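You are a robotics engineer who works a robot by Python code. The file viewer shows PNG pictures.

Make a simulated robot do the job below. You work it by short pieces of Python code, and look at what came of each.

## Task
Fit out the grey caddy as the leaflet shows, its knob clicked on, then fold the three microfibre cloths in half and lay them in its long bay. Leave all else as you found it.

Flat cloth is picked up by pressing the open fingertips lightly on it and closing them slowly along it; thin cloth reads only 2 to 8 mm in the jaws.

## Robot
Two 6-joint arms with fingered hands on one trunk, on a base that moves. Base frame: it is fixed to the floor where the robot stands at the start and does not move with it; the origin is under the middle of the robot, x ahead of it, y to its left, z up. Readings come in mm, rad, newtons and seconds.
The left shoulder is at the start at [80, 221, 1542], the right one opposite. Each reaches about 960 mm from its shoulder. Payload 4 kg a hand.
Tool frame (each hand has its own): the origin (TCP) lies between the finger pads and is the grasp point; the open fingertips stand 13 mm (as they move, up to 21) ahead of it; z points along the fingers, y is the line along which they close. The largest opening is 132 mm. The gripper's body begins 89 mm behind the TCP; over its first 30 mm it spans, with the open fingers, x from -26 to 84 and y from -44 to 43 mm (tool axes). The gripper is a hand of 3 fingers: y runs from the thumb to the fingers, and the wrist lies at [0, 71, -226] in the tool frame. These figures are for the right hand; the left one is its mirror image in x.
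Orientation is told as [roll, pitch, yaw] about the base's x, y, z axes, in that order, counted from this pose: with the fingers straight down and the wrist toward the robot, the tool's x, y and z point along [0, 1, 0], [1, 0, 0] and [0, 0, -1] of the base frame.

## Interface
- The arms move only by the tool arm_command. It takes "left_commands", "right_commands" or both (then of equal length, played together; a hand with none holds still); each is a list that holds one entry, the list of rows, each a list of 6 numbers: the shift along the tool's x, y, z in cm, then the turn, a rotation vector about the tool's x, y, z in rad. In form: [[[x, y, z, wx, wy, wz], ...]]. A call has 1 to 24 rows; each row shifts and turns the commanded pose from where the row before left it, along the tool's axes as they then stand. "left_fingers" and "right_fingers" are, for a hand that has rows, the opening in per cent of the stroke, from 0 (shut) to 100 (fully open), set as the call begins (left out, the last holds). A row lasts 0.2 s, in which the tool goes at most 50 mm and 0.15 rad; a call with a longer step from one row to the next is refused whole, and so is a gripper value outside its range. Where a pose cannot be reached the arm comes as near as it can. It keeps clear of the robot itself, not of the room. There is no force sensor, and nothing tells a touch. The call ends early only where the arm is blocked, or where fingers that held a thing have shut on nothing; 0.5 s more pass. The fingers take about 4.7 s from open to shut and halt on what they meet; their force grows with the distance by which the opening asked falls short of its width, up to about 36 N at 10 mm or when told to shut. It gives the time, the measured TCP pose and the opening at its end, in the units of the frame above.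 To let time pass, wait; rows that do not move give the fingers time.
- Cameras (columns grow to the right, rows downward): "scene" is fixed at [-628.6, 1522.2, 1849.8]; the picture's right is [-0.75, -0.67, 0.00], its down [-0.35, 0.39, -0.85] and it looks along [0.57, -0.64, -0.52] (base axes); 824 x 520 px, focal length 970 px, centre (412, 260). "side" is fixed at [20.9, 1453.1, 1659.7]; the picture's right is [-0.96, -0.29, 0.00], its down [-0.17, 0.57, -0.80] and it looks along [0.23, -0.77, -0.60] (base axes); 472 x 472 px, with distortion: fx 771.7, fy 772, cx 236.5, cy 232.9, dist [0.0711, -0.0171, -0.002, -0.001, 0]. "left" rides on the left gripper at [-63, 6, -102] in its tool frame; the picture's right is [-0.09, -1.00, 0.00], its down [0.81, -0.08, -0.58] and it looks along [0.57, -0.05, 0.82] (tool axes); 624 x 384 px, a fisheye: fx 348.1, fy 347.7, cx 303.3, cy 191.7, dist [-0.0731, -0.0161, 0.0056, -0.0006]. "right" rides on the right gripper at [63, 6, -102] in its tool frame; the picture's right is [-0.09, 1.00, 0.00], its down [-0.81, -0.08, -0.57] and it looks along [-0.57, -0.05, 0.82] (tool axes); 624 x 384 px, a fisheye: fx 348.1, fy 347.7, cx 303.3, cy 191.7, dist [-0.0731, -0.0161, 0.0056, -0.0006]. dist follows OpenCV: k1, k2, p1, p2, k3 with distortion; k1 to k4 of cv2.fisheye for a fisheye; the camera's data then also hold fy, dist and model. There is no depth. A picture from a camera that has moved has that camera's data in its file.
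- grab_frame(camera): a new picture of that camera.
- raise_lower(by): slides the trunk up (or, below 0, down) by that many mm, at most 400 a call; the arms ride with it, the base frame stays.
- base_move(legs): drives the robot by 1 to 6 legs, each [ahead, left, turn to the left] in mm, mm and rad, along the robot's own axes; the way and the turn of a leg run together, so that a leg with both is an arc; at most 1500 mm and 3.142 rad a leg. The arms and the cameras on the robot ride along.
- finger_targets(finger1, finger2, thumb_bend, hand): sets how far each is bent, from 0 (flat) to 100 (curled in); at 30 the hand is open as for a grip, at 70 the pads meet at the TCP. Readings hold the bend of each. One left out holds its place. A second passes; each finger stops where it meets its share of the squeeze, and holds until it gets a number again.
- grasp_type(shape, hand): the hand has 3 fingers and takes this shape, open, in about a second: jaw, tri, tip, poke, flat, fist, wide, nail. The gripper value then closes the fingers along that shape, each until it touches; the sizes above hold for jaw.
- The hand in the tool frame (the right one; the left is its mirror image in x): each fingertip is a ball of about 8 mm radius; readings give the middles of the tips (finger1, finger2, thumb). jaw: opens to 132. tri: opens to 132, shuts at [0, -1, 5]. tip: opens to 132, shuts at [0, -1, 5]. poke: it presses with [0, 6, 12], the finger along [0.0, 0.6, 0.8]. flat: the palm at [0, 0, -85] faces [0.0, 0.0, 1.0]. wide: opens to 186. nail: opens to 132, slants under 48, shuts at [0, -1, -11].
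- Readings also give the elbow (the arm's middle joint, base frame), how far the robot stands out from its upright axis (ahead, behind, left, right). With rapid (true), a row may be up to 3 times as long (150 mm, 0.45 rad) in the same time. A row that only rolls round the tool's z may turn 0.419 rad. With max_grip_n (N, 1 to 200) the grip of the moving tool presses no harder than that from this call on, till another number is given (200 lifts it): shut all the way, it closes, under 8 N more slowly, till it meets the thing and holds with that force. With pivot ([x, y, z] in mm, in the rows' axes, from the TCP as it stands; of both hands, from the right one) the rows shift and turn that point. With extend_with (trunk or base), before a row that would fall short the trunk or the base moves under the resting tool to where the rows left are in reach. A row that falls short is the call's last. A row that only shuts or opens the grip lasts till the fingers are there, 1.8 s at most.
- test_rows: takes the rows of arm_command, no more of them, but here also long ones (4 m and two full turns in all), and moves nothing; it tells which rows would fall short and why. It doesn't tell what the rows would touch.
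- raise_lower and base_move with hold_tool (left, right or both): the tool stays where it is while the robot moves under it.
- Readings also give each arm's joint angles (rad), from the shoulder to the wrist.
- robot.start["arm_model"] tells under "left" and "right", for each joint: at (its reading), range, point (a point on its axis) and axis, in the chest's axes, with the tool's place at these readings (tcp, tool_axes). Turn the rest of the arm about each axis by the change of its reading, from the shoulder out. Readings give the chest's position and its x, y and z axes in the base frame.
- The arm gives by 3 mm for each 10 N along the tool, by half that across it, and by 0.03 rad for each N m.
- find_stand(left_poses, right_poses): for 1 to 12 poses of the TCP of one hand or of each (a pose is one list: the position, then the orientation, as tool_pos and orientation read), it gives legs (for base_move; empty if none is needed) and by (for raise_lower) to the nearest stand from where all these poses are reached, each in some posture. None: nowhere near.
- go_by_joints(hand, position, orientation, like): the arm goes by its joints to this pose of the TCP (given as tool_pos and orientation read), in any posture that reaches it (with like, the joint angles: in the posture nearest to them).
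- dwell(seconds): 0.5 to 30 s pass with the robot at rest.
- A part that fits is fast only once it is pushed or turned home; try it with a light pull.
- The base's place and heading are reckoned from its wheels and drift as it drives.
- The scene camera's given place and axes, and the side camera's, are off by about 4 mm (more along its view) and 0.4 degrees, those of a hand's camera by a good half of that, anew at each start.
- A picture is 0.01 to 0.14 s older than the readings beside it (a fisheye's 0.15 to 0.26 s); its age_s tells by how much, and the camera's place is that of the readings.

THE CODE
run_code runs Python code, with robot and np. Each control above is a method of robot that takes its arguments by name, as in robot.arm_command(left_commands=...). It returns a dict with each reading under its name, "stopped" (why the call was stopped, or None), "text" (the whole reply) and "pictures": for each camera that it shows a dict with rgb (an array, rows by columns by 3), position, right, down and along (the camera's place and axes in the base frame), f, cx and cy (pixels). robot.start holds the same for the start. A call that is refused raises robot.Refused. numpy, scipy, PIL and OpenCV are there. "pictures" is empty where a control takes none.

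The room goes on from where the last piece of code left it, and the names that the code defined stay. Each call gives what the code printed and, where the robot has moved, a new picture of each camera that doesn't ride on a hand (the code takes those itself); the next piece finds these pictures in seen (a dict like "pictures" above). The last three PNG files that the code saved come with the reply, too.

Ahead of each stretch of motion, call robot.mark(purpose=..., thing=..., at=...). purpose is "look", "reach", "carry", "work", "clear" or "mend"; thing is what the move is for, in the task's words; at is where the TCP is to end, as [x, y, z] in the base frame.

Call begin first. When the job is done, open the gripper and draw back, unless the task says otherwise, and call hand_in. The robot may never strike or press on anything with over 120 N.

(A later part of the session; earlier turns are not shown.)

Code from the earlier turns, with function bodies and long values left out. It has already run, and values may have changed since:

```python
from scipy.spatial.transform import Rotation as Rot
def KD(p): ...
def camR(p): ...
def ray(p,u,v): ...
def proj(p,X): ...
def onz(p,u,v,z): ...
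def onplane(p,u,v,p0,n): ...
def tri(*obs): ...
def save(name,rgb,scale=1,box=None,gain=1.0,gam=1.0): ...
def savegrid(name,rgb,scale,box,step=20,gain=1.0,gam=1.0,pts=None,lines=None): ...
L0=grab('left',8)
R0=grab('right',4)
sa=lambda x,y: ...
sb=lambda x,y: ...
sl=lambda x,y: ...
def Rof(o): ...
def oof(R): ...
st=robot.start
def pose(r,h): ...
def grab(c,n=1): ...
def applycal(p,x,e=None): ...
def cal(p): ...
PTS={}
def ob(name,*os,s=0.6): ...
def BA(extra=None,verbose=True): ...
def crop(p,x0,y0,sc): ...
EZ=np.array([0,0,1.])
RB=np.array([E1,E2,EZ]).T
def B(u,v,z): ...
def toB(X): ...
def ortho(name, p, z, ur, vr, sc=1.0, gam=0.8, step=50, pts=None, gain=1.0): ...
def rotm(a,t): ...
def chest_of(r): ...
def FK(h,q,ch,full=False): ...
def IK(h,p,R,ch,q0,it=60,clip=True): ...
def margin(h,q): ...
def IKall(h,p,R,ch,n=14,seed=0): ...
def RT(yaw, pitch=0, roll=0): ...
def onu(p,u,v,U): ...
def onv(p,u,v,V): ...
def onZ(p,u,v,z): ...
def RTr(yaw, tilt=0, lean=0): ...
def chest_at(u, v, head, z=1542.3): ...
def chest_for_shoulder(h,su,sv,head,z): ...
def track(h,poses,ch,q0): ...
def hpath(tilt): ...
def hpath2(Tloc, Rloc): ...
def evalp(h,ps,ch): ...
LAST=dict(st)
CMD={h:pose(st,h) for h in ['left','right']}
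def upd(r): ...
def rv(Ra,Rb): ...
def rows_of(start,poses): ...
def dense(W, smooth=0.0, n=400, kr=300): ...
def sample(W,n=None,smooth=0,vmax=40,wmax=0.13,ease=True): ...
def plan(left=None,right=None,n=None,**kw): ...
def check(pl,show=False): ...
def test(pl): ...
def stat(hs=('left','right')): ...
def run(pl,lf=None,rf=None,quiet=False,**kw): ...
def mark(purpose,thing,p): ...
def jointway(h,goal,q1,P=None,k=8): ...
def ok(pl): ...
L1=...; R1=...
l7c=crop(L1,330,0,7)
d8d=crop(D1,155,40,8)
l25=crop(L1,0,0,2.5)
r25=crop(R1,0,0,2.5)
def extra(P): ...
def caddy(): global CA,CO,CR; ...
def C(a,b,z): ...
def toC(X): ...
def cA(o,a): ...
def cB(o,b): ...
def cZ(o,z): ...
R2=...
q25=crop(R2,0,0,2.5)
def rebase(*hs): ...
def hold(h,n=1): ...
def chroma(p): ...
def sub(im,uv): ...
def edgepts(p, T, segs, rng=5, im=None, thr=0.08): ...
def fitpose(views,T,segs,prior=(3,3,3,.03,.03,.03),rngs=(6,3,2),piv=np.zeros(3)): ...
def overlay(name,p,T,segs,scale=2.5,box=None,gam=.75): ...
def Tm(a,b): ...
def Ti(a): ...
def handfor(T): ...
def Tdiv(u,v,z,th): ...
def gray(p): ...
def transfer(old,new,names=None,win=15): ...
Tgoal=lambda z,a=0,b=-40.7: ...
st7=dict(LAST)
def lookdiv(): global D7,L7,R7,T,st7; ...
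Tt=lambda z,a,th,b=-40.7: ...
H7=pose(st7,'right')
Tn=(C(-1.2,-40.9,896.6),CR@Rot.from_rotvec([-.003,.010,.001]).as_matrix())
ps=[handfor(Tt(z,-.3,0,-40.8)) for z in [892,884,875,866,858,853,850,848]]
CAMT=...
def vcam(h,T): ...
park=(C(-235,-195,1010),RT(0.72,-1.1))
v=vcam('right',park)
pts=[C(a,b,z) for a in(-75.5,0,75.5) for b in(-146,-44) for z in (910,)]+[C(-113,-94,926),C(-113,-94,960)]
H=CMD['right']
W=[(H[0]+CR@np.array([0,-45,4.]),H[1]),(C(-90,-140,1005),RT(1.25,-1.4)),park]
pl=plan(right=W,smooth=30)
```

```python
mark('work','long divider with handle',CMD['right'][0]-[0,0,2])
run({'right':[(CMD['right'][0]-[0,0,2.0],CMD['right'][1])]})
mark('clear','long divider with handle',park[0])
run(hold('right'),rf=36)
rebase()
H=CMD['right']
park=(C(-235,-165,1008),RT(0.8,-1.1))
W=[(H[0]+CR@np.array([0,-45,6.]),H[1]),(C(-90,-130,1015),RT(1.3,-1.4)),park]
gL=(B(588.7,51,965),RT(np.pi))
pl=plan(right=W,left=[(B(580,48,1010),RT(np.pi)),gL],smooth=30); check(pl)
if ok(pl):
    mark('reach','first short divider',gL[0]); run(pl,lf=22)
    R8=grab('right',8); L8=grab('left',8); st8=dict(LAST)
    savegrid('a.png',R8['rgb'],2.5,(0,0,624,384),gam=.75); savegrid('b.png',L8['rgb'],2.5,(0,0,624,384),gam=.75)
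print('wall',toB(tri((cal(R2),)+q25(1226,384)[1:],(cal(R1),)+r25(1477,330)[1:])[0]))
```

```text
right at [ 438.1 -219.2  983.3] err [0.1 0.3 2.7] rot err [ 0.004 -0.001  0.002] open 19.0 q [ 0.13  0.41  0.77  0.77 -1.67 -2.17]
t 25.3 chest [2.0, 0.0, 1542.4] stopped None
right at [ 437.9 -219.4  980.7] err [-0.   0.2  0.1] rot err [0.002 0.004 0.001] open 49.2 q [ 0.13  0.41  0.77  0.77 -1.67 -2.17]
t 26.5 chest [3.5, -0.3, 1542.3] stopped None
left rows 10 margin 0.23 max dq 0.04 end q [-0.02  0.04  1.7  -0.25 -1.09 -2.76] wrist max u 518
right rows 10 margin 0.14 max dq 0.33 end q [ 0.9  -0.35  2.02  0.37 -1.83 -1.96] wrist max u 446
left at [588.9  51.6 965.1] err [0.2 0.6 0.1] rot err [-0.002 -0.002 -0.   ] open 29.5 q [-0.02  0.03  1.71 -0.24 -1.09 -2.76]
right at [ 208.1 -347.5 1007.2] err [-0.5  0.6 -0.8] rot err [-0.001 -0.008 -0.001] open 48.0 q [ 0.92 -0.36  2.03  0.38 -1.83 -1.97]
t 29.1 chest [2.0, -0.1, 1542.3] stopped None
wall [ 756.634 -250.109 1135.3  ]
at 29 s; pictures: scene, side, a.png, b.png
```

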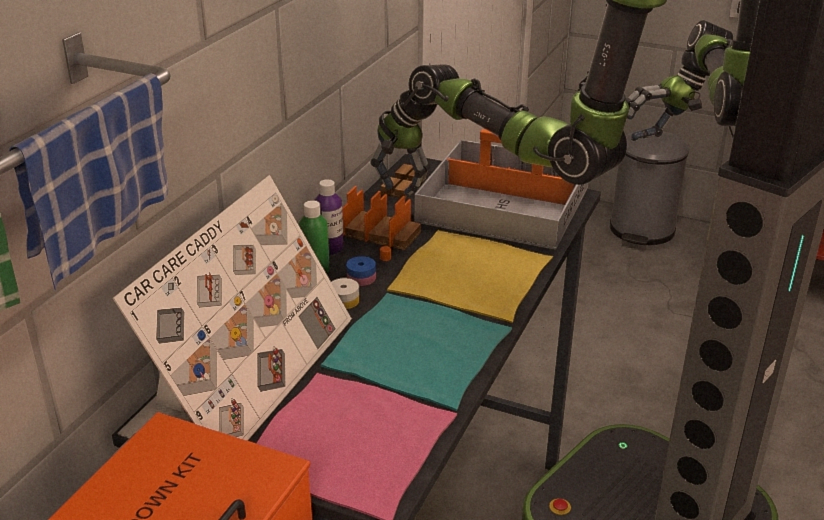

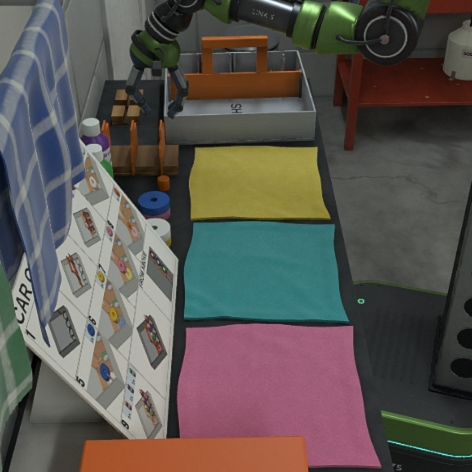

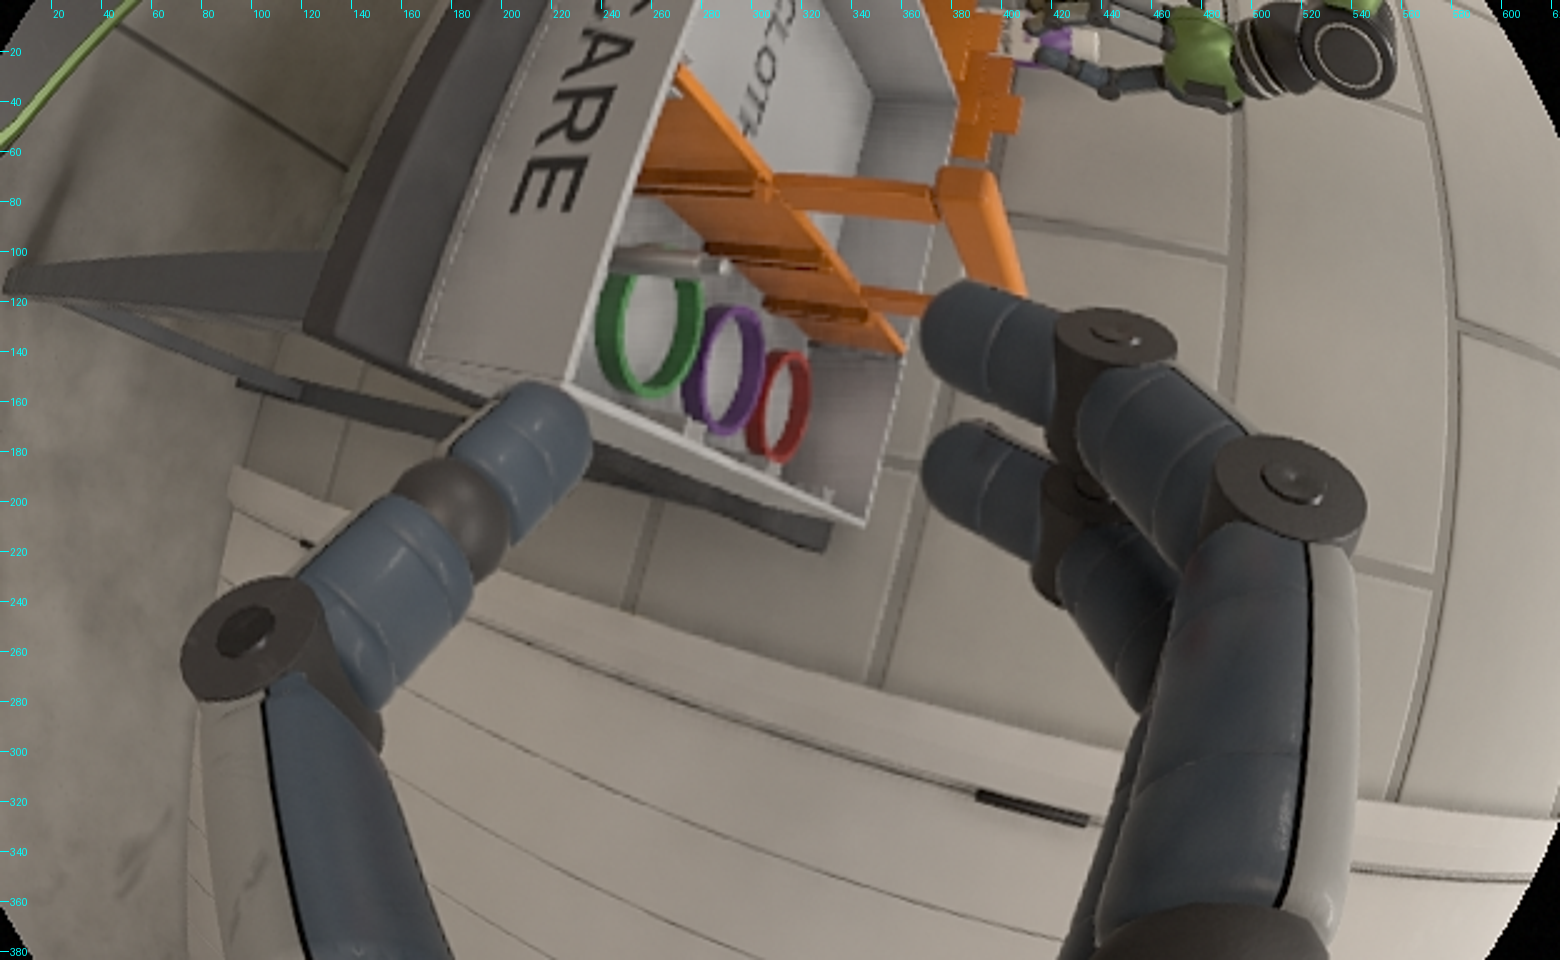

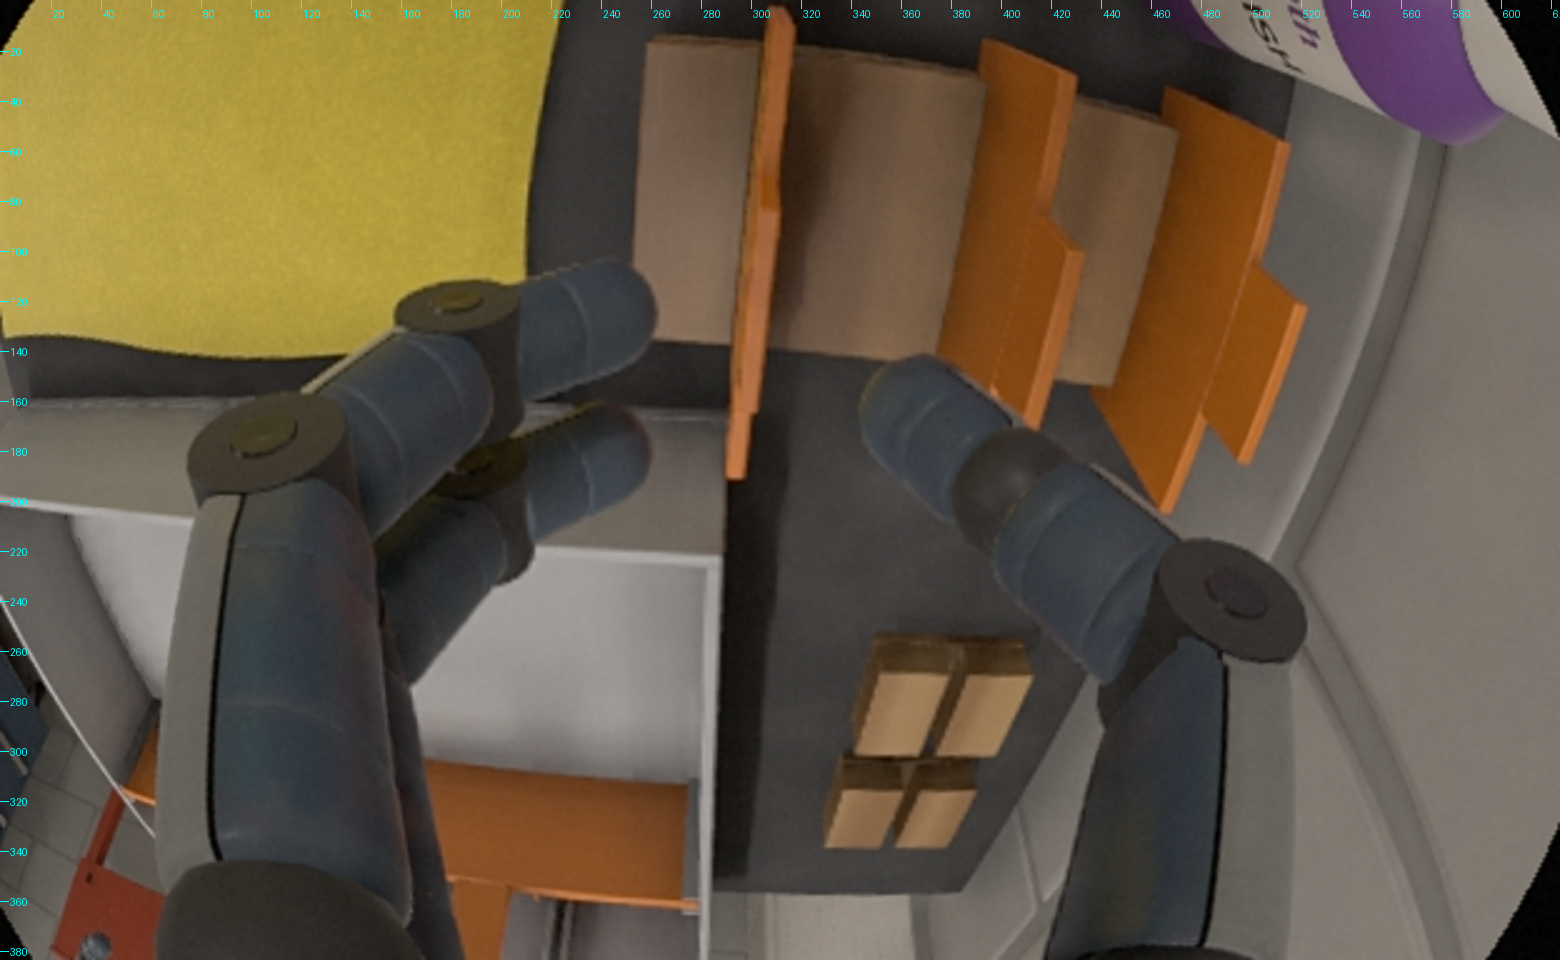

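```python
savegrid('a.png',L8['rgb'],6,(270,0,530,230),gam=.8,step=10)
savegrid('b.png',R8['rgb'],7,(210,10,410,220),gam=.8,step=10)
m25=crop(L8,0,0,2.5)
print('wall',tri((cal(L1),)+l25(1364,374)[1:],(cal(L8),)+m25(1299,568)[1:]), toB(tri((cal(L1),)+l25(1364,374)[1:],(cal(L8),)+m25(1299,568)[1:])[0]))
```

```text
wall (array([742.2, 217. , 893.1]), [0.8, 0.8]) [772.783 -27.487 893.1  ]
at 29 s; pictures: a.png, b.png
```

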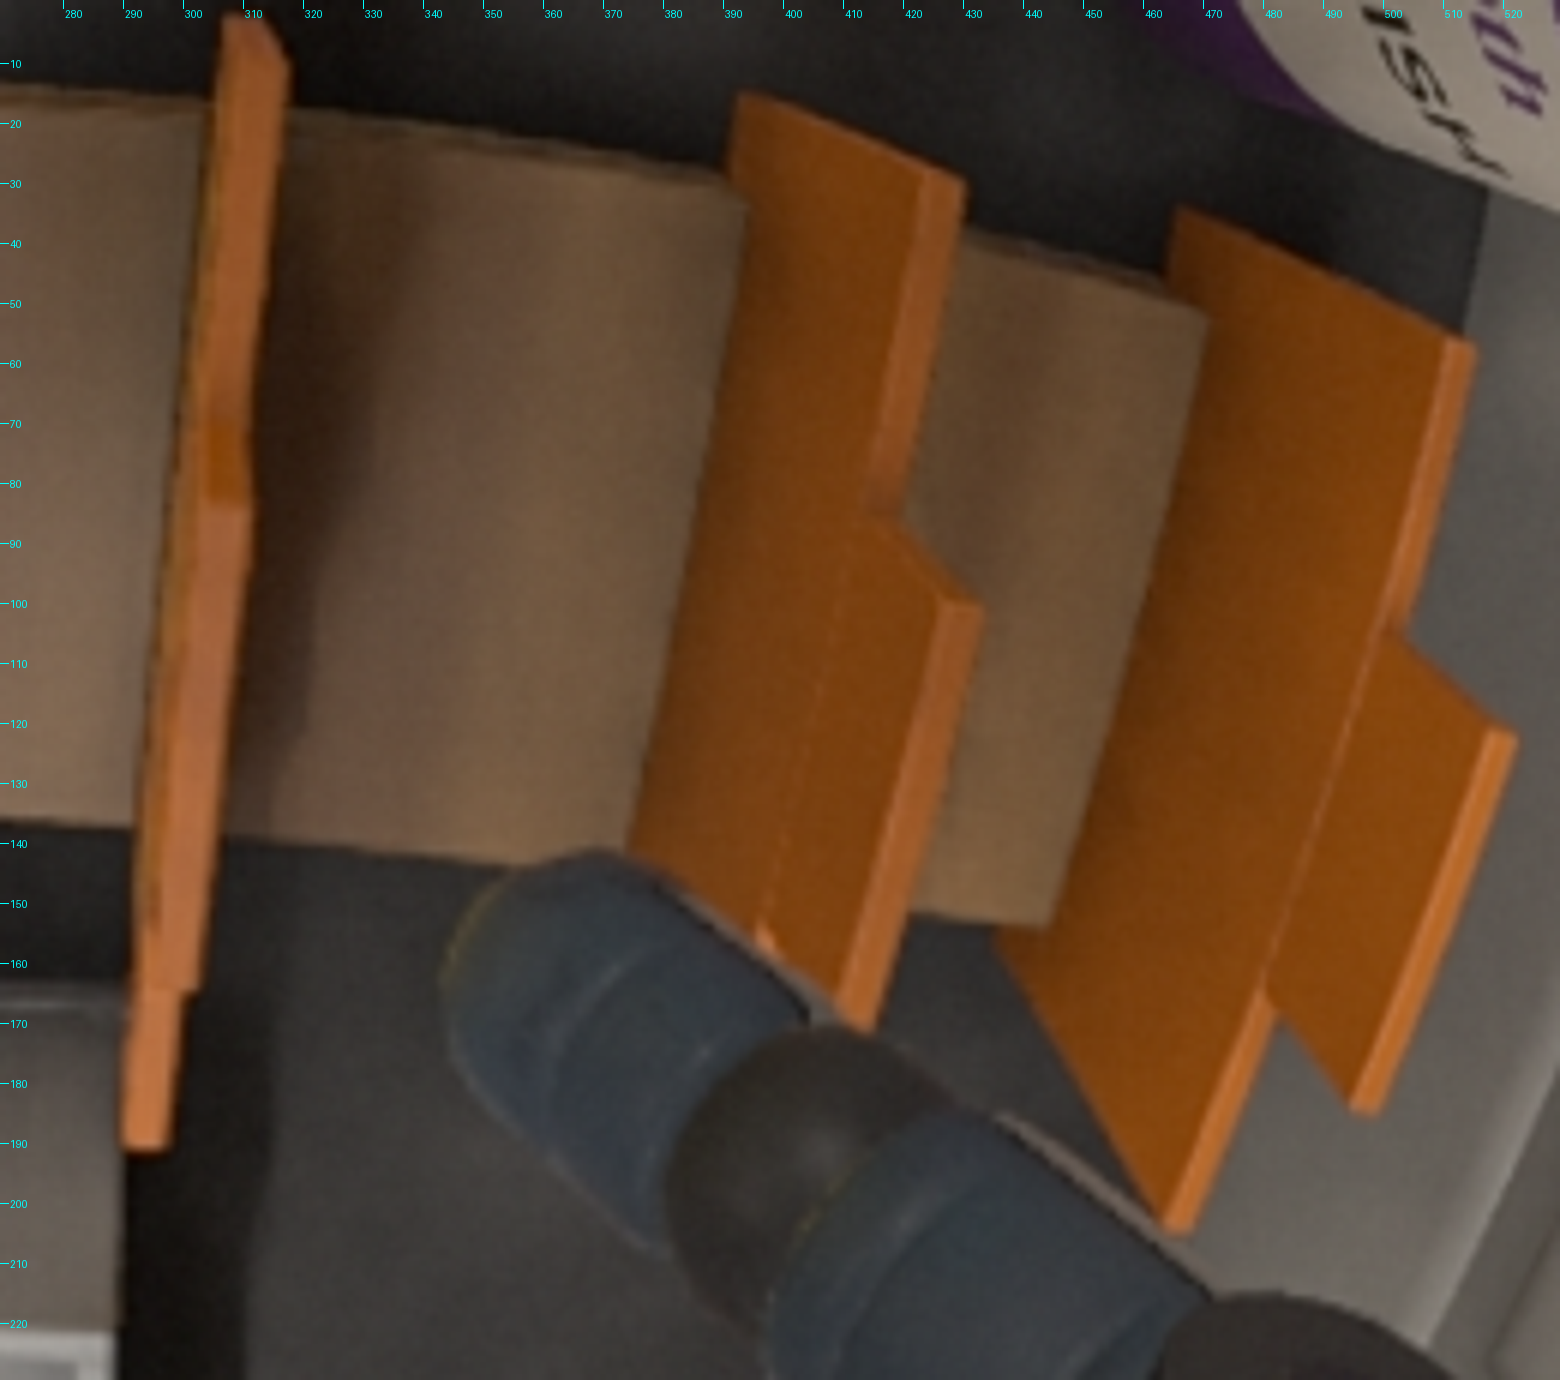

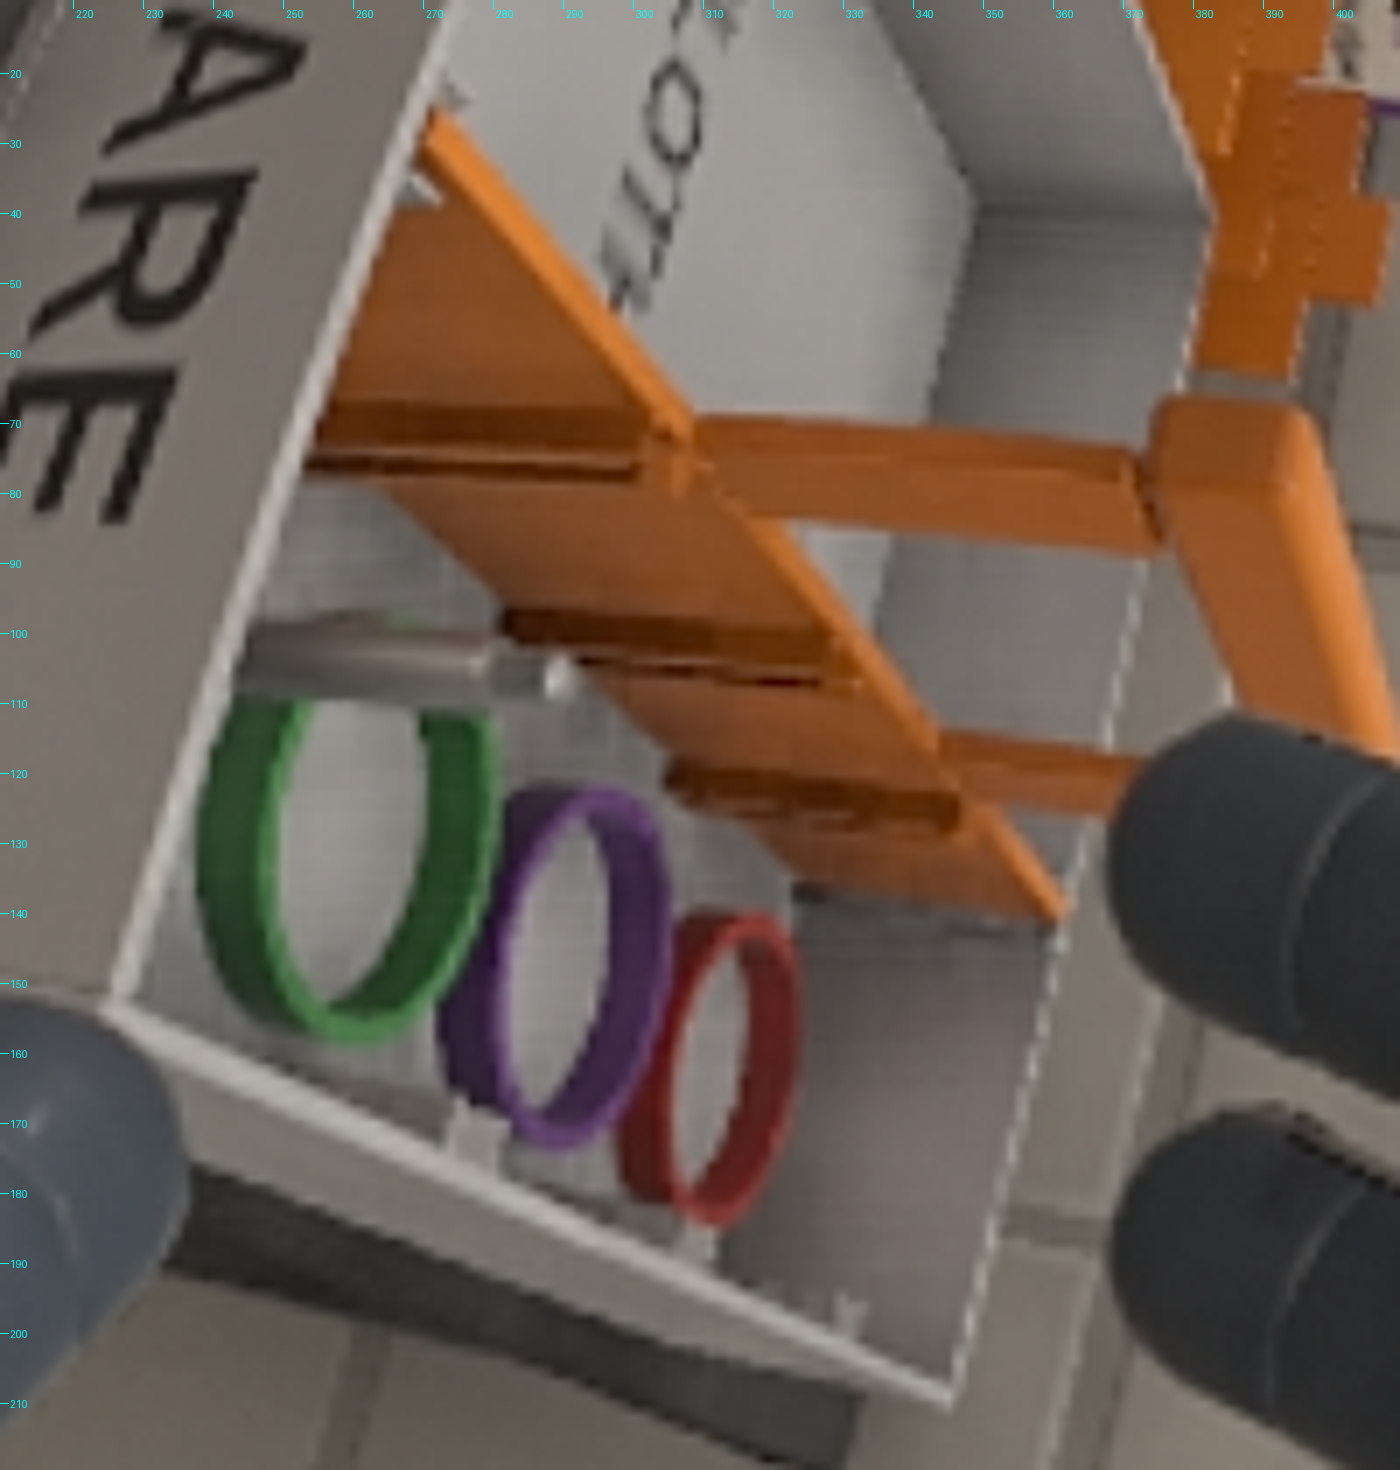

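```python
m6=crop(L8,270,0,6); n7=crop(R8,210,10,7); n25=crop(R8,0,0,2.5)
ob('d1far',m6(145,1151)); ob('d1near',m6(268,62)); ob('d1tabf',m6(172,991)); ob('d1tabn',m6(228,508))
ob('d2near',m6(944,177)); ob('d2tabn',m6(964,604)); ob('d3far',m6(1176,1233))
ob('d3near',m6(1461,343),l7c(1437,88)); ob('d3tabn',m6(1502,734),l7c(1507,361)); ob('d3tabf',m6(1364,1113),l7c(1434,673))
ob('cNL',m6(98,1351)); ob('blkA',m25(647,43),s=.9)
ob('cFL',n7(950,1398)); ob('cFR',n7(117,1010)); ob('cNL',n7(1211,215),s=.9)
ob('rring',n7(733,1073),s=.9); ob('pring',n7(580,971),s=.9)
ob('d3far',n7(1287,374),s=1.2); ob('d3tabf',n7(1374,305),s=1.2)
ob('sptop',n7(559,679),d8d(1028,116),s=.7)
_ex=extra
def extra(P):
    r=_ex(P)
    r+=[(P['d3near'][2]-P['d1far'][2])/.5]
    return r
BA(extra); caddy()
for n in ['d1far','d1near','d1tabf','d1tabn','d2far','d2near','d2tabf','d2tabn','d3far','d3near','d3tabf','d3tabn','knob','blue','white','pcap','gcap']: print(n,toB(PTS[n]).round(1))
for n in ['cNL','cFR','s1','s2','rring','pring','gring','sptop','spb']: print(n,toC(PTS[n]).round(1))
print(toB(CO),CA)
print('long top edge',[cZ(n7(*q),908.5) for q in [(420,143),(441,108),(600,305),(607,283),(1050,918),(1068,908)]])
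print('rim',[cZ(n7(*q),910.2) for q in [(300,1075),(290,1100),(700,1268),(692,1286)]])
print('spindle',[cA(n7(*q),-113) for q in [(400,629),(395,701),(490,643),(488,710),(525,651),(523,700),(576,681)]])
print('bottoms',[onu(*m6(738,92),641.6),onu(*m6(1178,205),696.4)])
```

```text
cost 27.479683963447307 512
scene [-3.4  2.3 -5.4] [-0.002  0.007 -0.001]
side [ 1.   0.3 -1.5] [-0.005 -0.003  0.001]
left [ 0.   2.7 -0.2] [-0.    -0.    -0.001]
right [ 1.1 -0.8  0.3] [ 0.001  0.003 -0.001]
  big ('scene', 's3', array([1.5, 0.4]))
d1far [588.7   1.  908.7]
d1near [589.5 101.4 908.7]
d1tabf [589.1  31.7 930.5]
d1tabn [589.2  71.  930.5]
d2far [643.6   0.8 908.7]
d2near [643.9 101.2 908.9]
d2tabf [644.1  31.4 930.4]
d2tabn [644.   70.9 930.5]
d3far [698.7   0.6 908.6]
d3near [698.4 100.8 908.7]
d3tabf [699.1  30.9 930.1]
d3tabn [698.2  70.6 931.1]
knob [584.1 134.8 862. ]
blue [596.5 222.1 872.7]
white [590.8 306.8 872.8]
pcap [705.3 142.4 988.2]
gcap [691.4 231.1 986.8]
cNL [152.7 148.2 909.7]
cFR [-152.7 -148.2  909.7]
s1 [  75.8 -148.2  909.7]
s2 [   0.  -148.2  909.7]
rring [113.  -94.9 858.7]
pring [ 37.7 -94.9 858.7]
gring [-37.7 -94.8 858.7]
sptop [-113.6  -95.1  925.6]
spb [-113.5  -95.1  847.8]
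[ 438.072 -175.959    0.   ] 0.03283644321052659
long top edge [array([-148.8,  -42.5,  908.5]), array([-147.4,  -36.4,  908.5]), array([-101.1,  -37.2,  908.5]), array([-101.1,  -33.7,  908.5]), array([145.7, -42.7, 908.5]), array([157.3, -36.6, 908.5])]
rim [array([-118.8, -146.3,  910.2]), array([-119.4, -149.3,  910.2]), array([   3.4, -146.5,  910.2]), array([   2.1, -149.6,  910.2])]
spindle [array([-113. ,  -90.2,  902.3]), array([-113. ,  -99.5,  904.6]), array([-113. ,  -91.1,  915. ]), array([-113. ,  -99.5,  917.4]), array([-113. ,  -91.8,  919.9]), array([-113. ,  -97.9,  921.5]), array([-113. ,  -94.9,  927.6])]
bottoms [array([641.6, 101.3, 849.1]), array([696.4, 101. , 848.5])]
at 29 s; pictures: none, as the robot has not moved
```

```python
rebase('left')
g=(B(588.6,51.2,925.5),RT(np.pi))
mark('reach','first short divider',g[0]); run(plan(left=[g],vmax=16))
L9=grab('left',4); st9=dict(LAST)
run(hold('left'),lf=0,max_grip_n=20); print(LAST['left_fingertips'])
L10=grab('left',6); st10=dict(LAST)
savegrid('a.png',L9['rgb'],2,(0,0,624,384),gam=.75); savegrid('b.png',L10['rgb'],2,(0,0,624,384),gam=.75)
```

```text
left at [588.6  51.7 926.1] err [0.  0.5 0.6] rot err [ 0.005  0.002 -0.   ] open 29.5 q [-0.02  0.04  1.6  -0.27 -0.98 -2.72]
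t 30.4 chest [2.0, -0.1, 1542.3] stopped None
left at [588.   51.8 925.1] err [-0.6  0.6 -0.4] rot err [ 0.007  0.004 -0.   ] open 0.5 q [-0.02  0.04  1.6  -0.27 -0.98 -2.72]
t 32.3 chest [2.1, -0.1, 1542.3] stopped None
[[-11.9, 8.3, 5.4], [12.3, 7.9, 4.4], [0.6, -6.6, 2.4]]
at 32 s; pictures: scene, side, a.png, b.png
```

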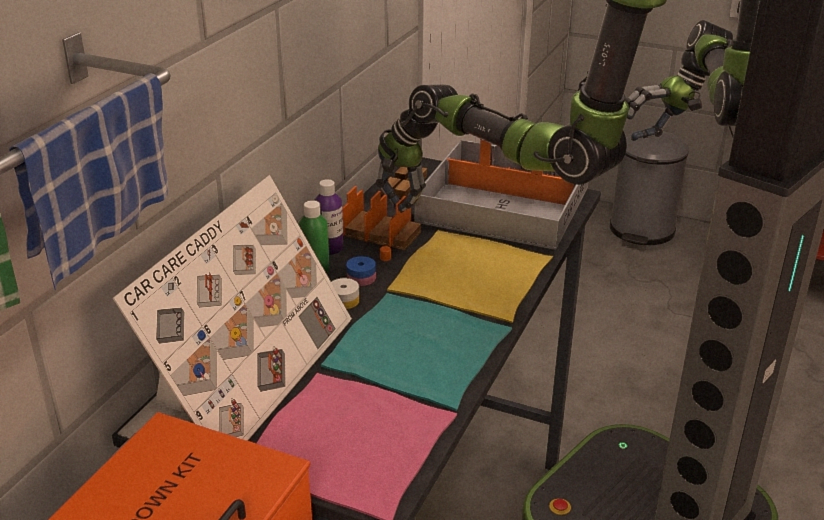

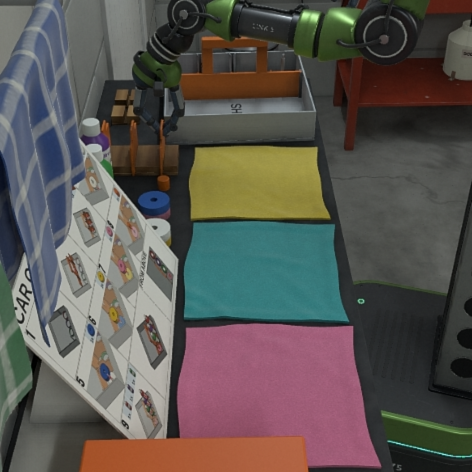

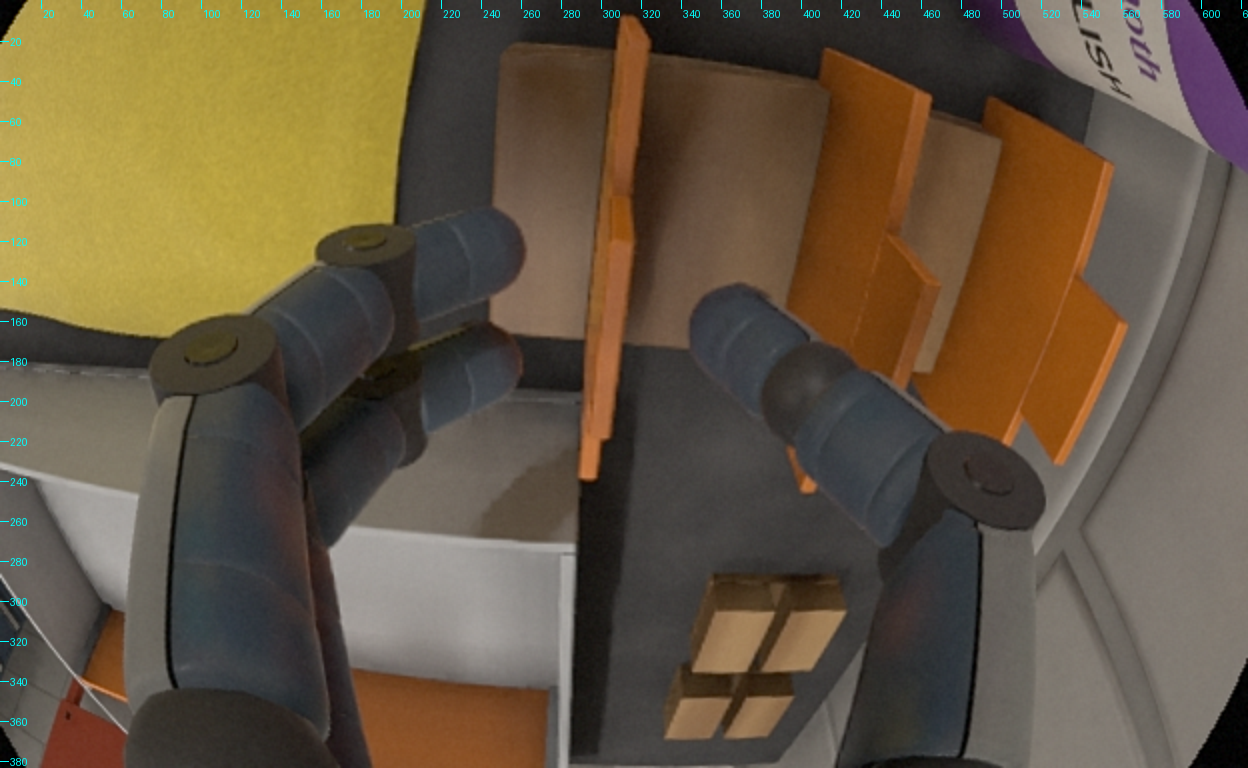

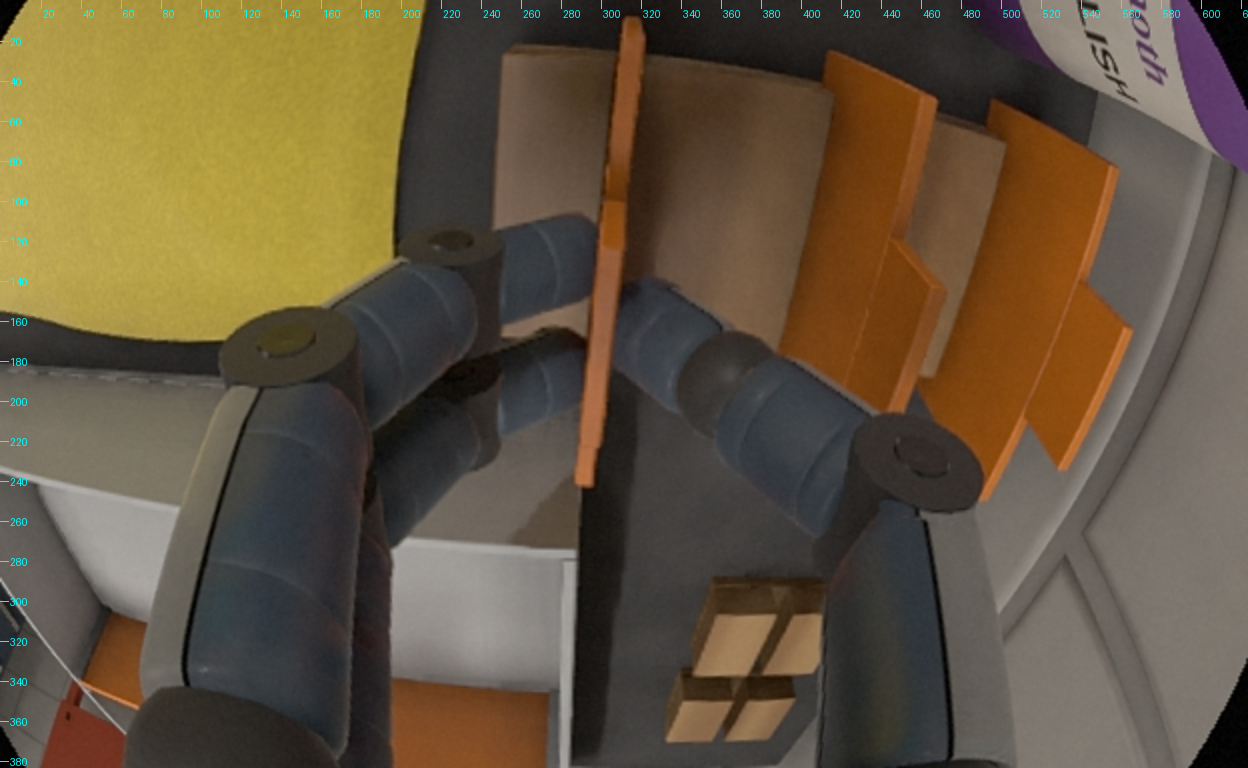

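```python
# short divider frame: x along bench v (length), y toward -u, z up, origin bottom centre
TS0=(B(589.1,51.2,848.7),RB@rotm(EZ,np.pi/2))
INS=Tm(Ti(pose(st10,'left')),TS0)
RSg=CR@rotm(EZ,np.pi/2)
def hs(a,b,z,tilt=0): return Tm((C(a,b,z),RSg@rotm([0,1,0],tilt)),Ti(INS))
rebase('left'); H=CMD['left']
W=[(H[0]+[0,0,80],H[1]),hs(125,60,932),hs(112,-60,932),hs(84,-95.1,922)]
pl=plan(left=W,smooth=25,vmax=32); check(pl,True)
if ok(pl):
    mark('carry','first short divider',hs(75.8,-95.1,849)[0]); run(pl)
    L11=grab('left',8); R11=grab('right',8); st11=dict(LAST)
    savegrid('a.png',L11['rgb'],2.5,(0,0,624,384),gam=.75); savegrid('b.png',R11['rgb'],6,(240,60,460,230),gam=.75,step=10)
```

```text
left rows 14 margin 0.23 max dq 0.09 end q [-0.65  0.48  1.18 -0.6  -1.31 -2.09] wrist max u 518
    [588.  52. 943.] [-0.03  0.04  1.63 -0.26 -1.03 -2.74]
    [588.  52. 975.] [-0.03  0.05  1.72 -0.25 -1.12 -2.77]
    [ 587.   44. 1004.] [-0.04  0.06  1.79 -0.25 -1.21 -2.77]
    [ 581.   13. 1006.] [-0.12  0.08  1.77 -0.31 -1.23 -2.69]
    [ 576.  -18. 1007.] [-0.2   0.11  1.74 -0.35 -1.25 -2.61]
    [ 571.  -50. 1007.] [-0.27  0.14  1.71 -0.4  -1.27 -2.53]
    [ 565.  -81. 1008.] [-0.33  0.18  1.66 -0.44 -1.29 -2.46]
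    [ 560. -113. 1008.] [-0.4   0.22  1.6  -0.47 -1.31 -2.39]
    [ 557. -145. 1008.] [-0.45  0.27  1.53 -0.5  -1.32 -2.34]
    [ 555. -176. 1008.] [-0.5   0.33  1.45 -0.52 -1.32 -2.28]
    [ 553. -208. 1008.] [-0.54  0.39  1.35 -0.55 -1.32 -2.22]
    [ 545. -239. 1006.] [-0.59  0.45  1.26 -0.57 -1.31 -2.16]
    [ 532. -258. 1001.] [-0.63  0.47  1.21 -0.59 -1.31 -2.11]
    [ 524. -268.  998.] [-0.65  0.48  1.18 -0.6  -1.31 -2.09]
left at [ 524.4 -267.7  999.6] err [0.4 0.1 1.2] rot err [-0.005  0.003  0.   ] open 0.5 q [-0.65  0.47  1.22 -0.59 -1.32 -2.09]
t 36.3 chest [2.6, -1.5, 1542.3] stopped None
at 36 s; pictures: scene, side, a.png, b.png
```

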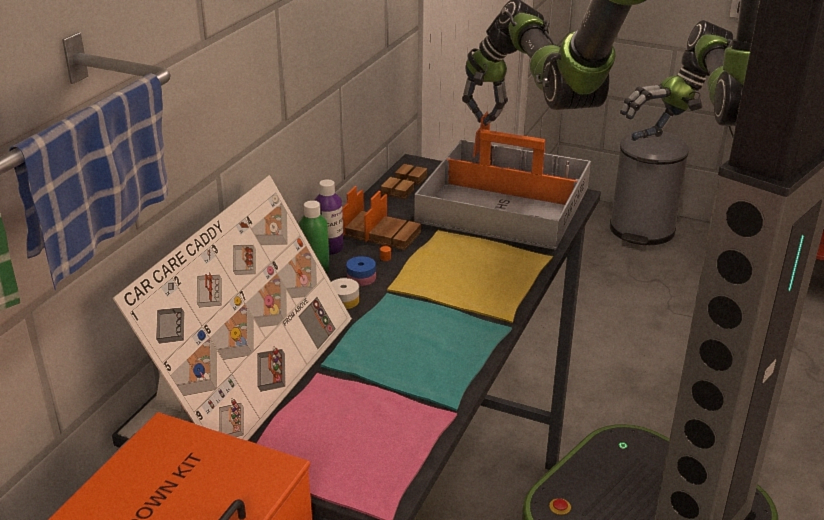

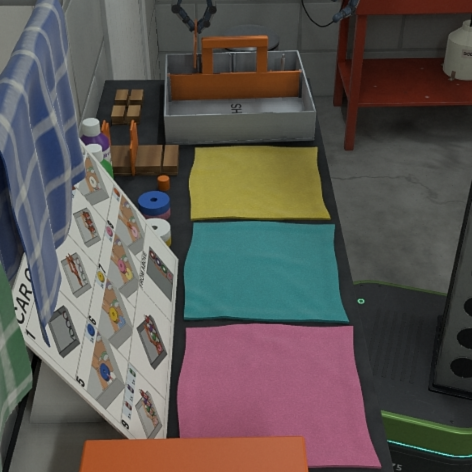

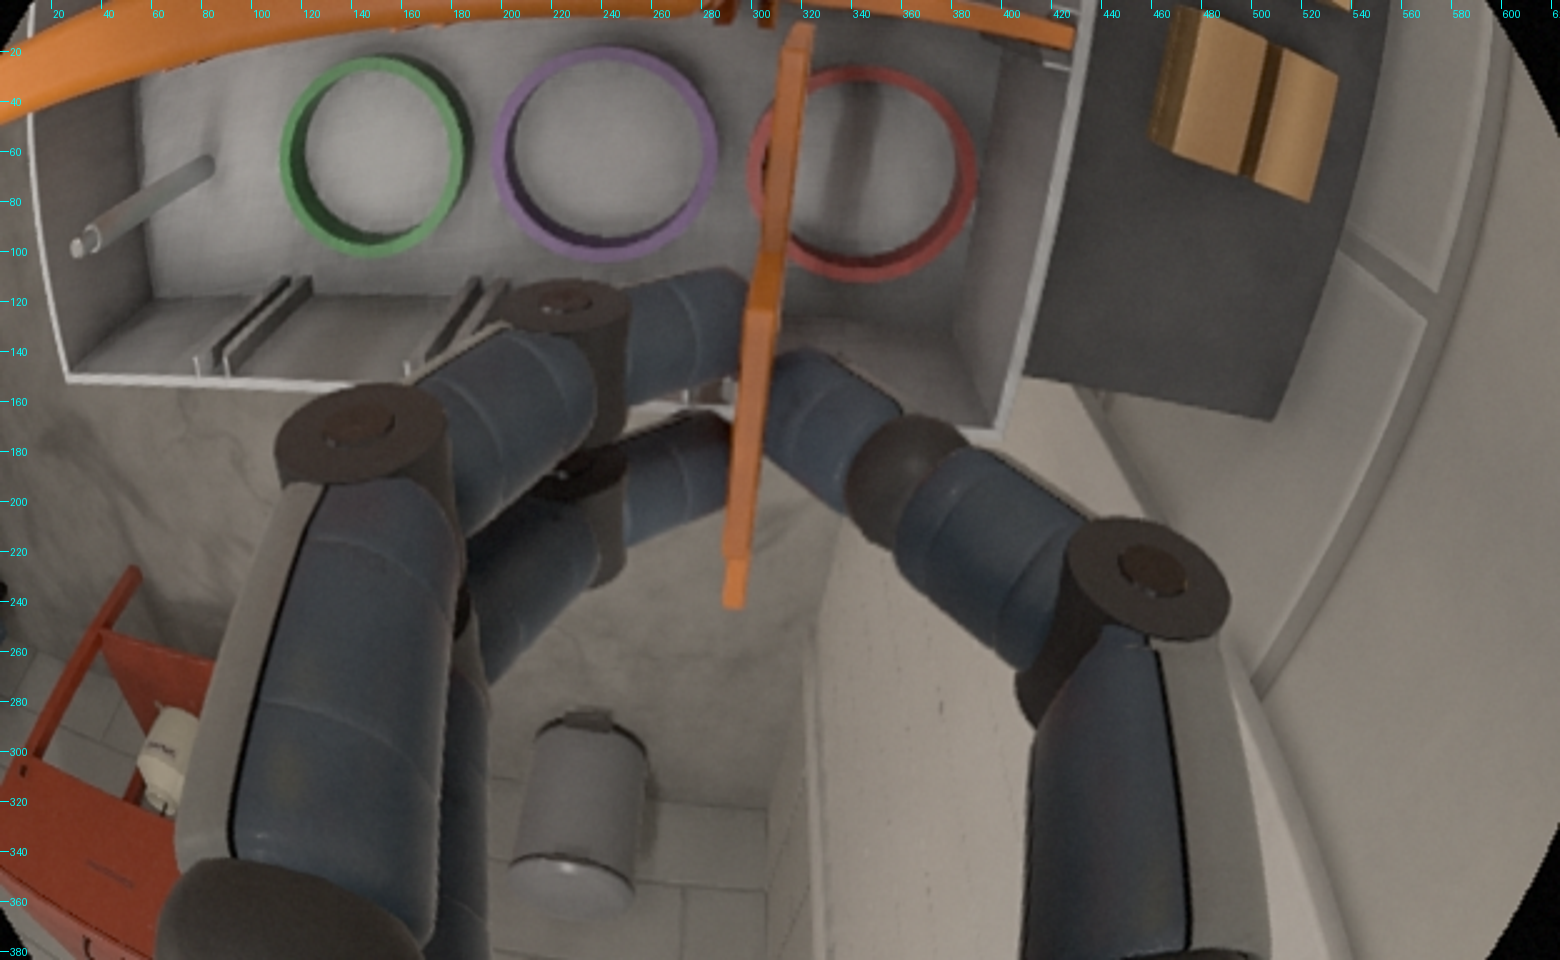

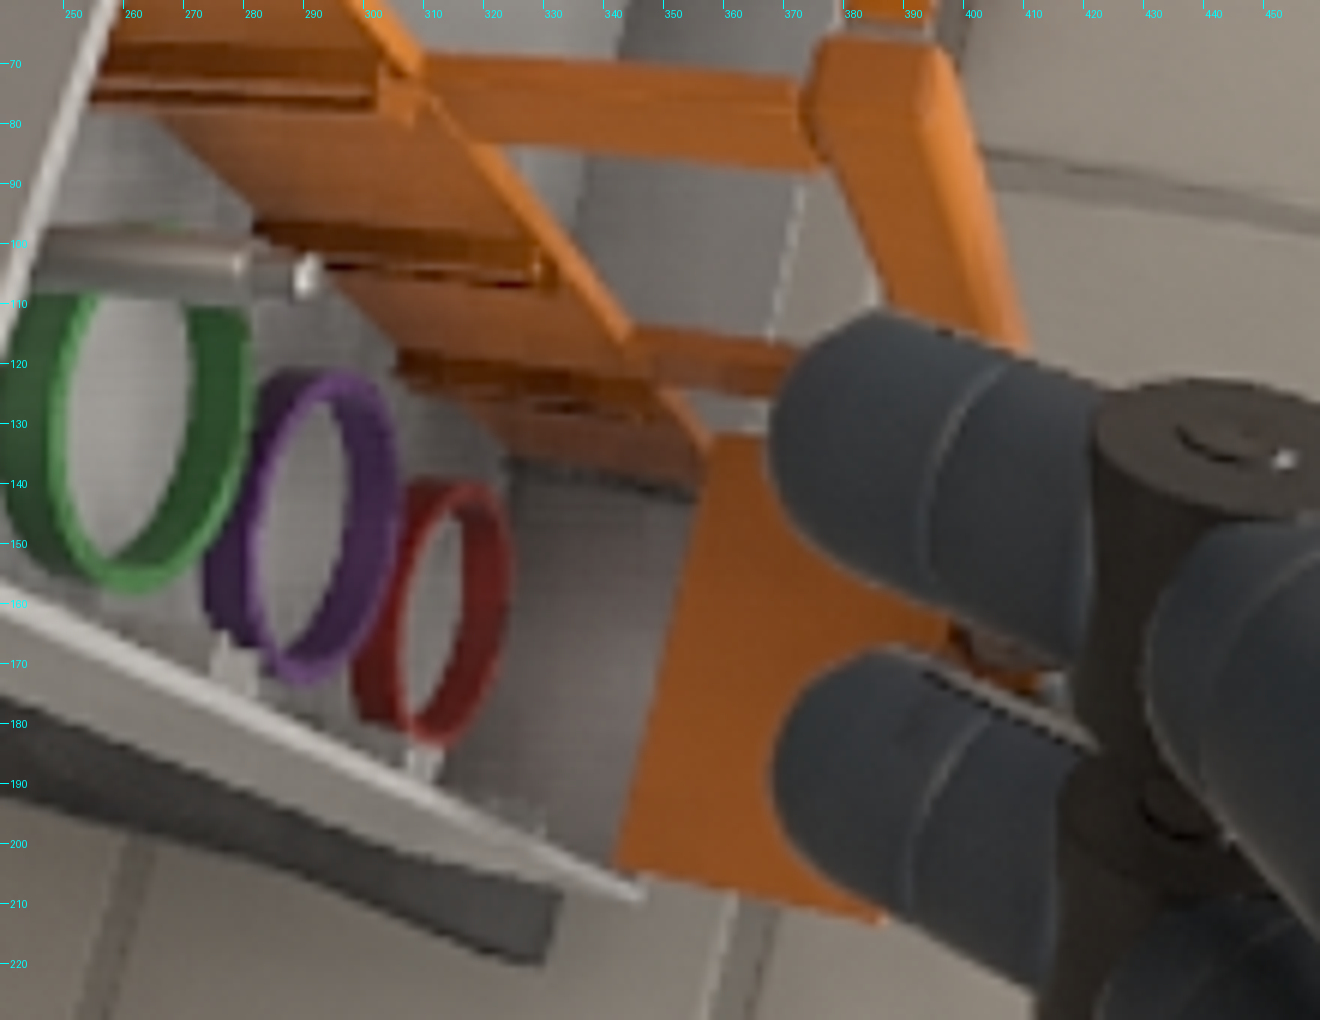

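```python
savegrid('a.png',L11['rgb'],6,(250,0,450,260),gam=.75,step=10)
savegrid('b.png',L11['rgb'],7,(0,0,220,170),gam=.75,step=10)
```

```text
at 36 s; pictures: a.png, b.png
```

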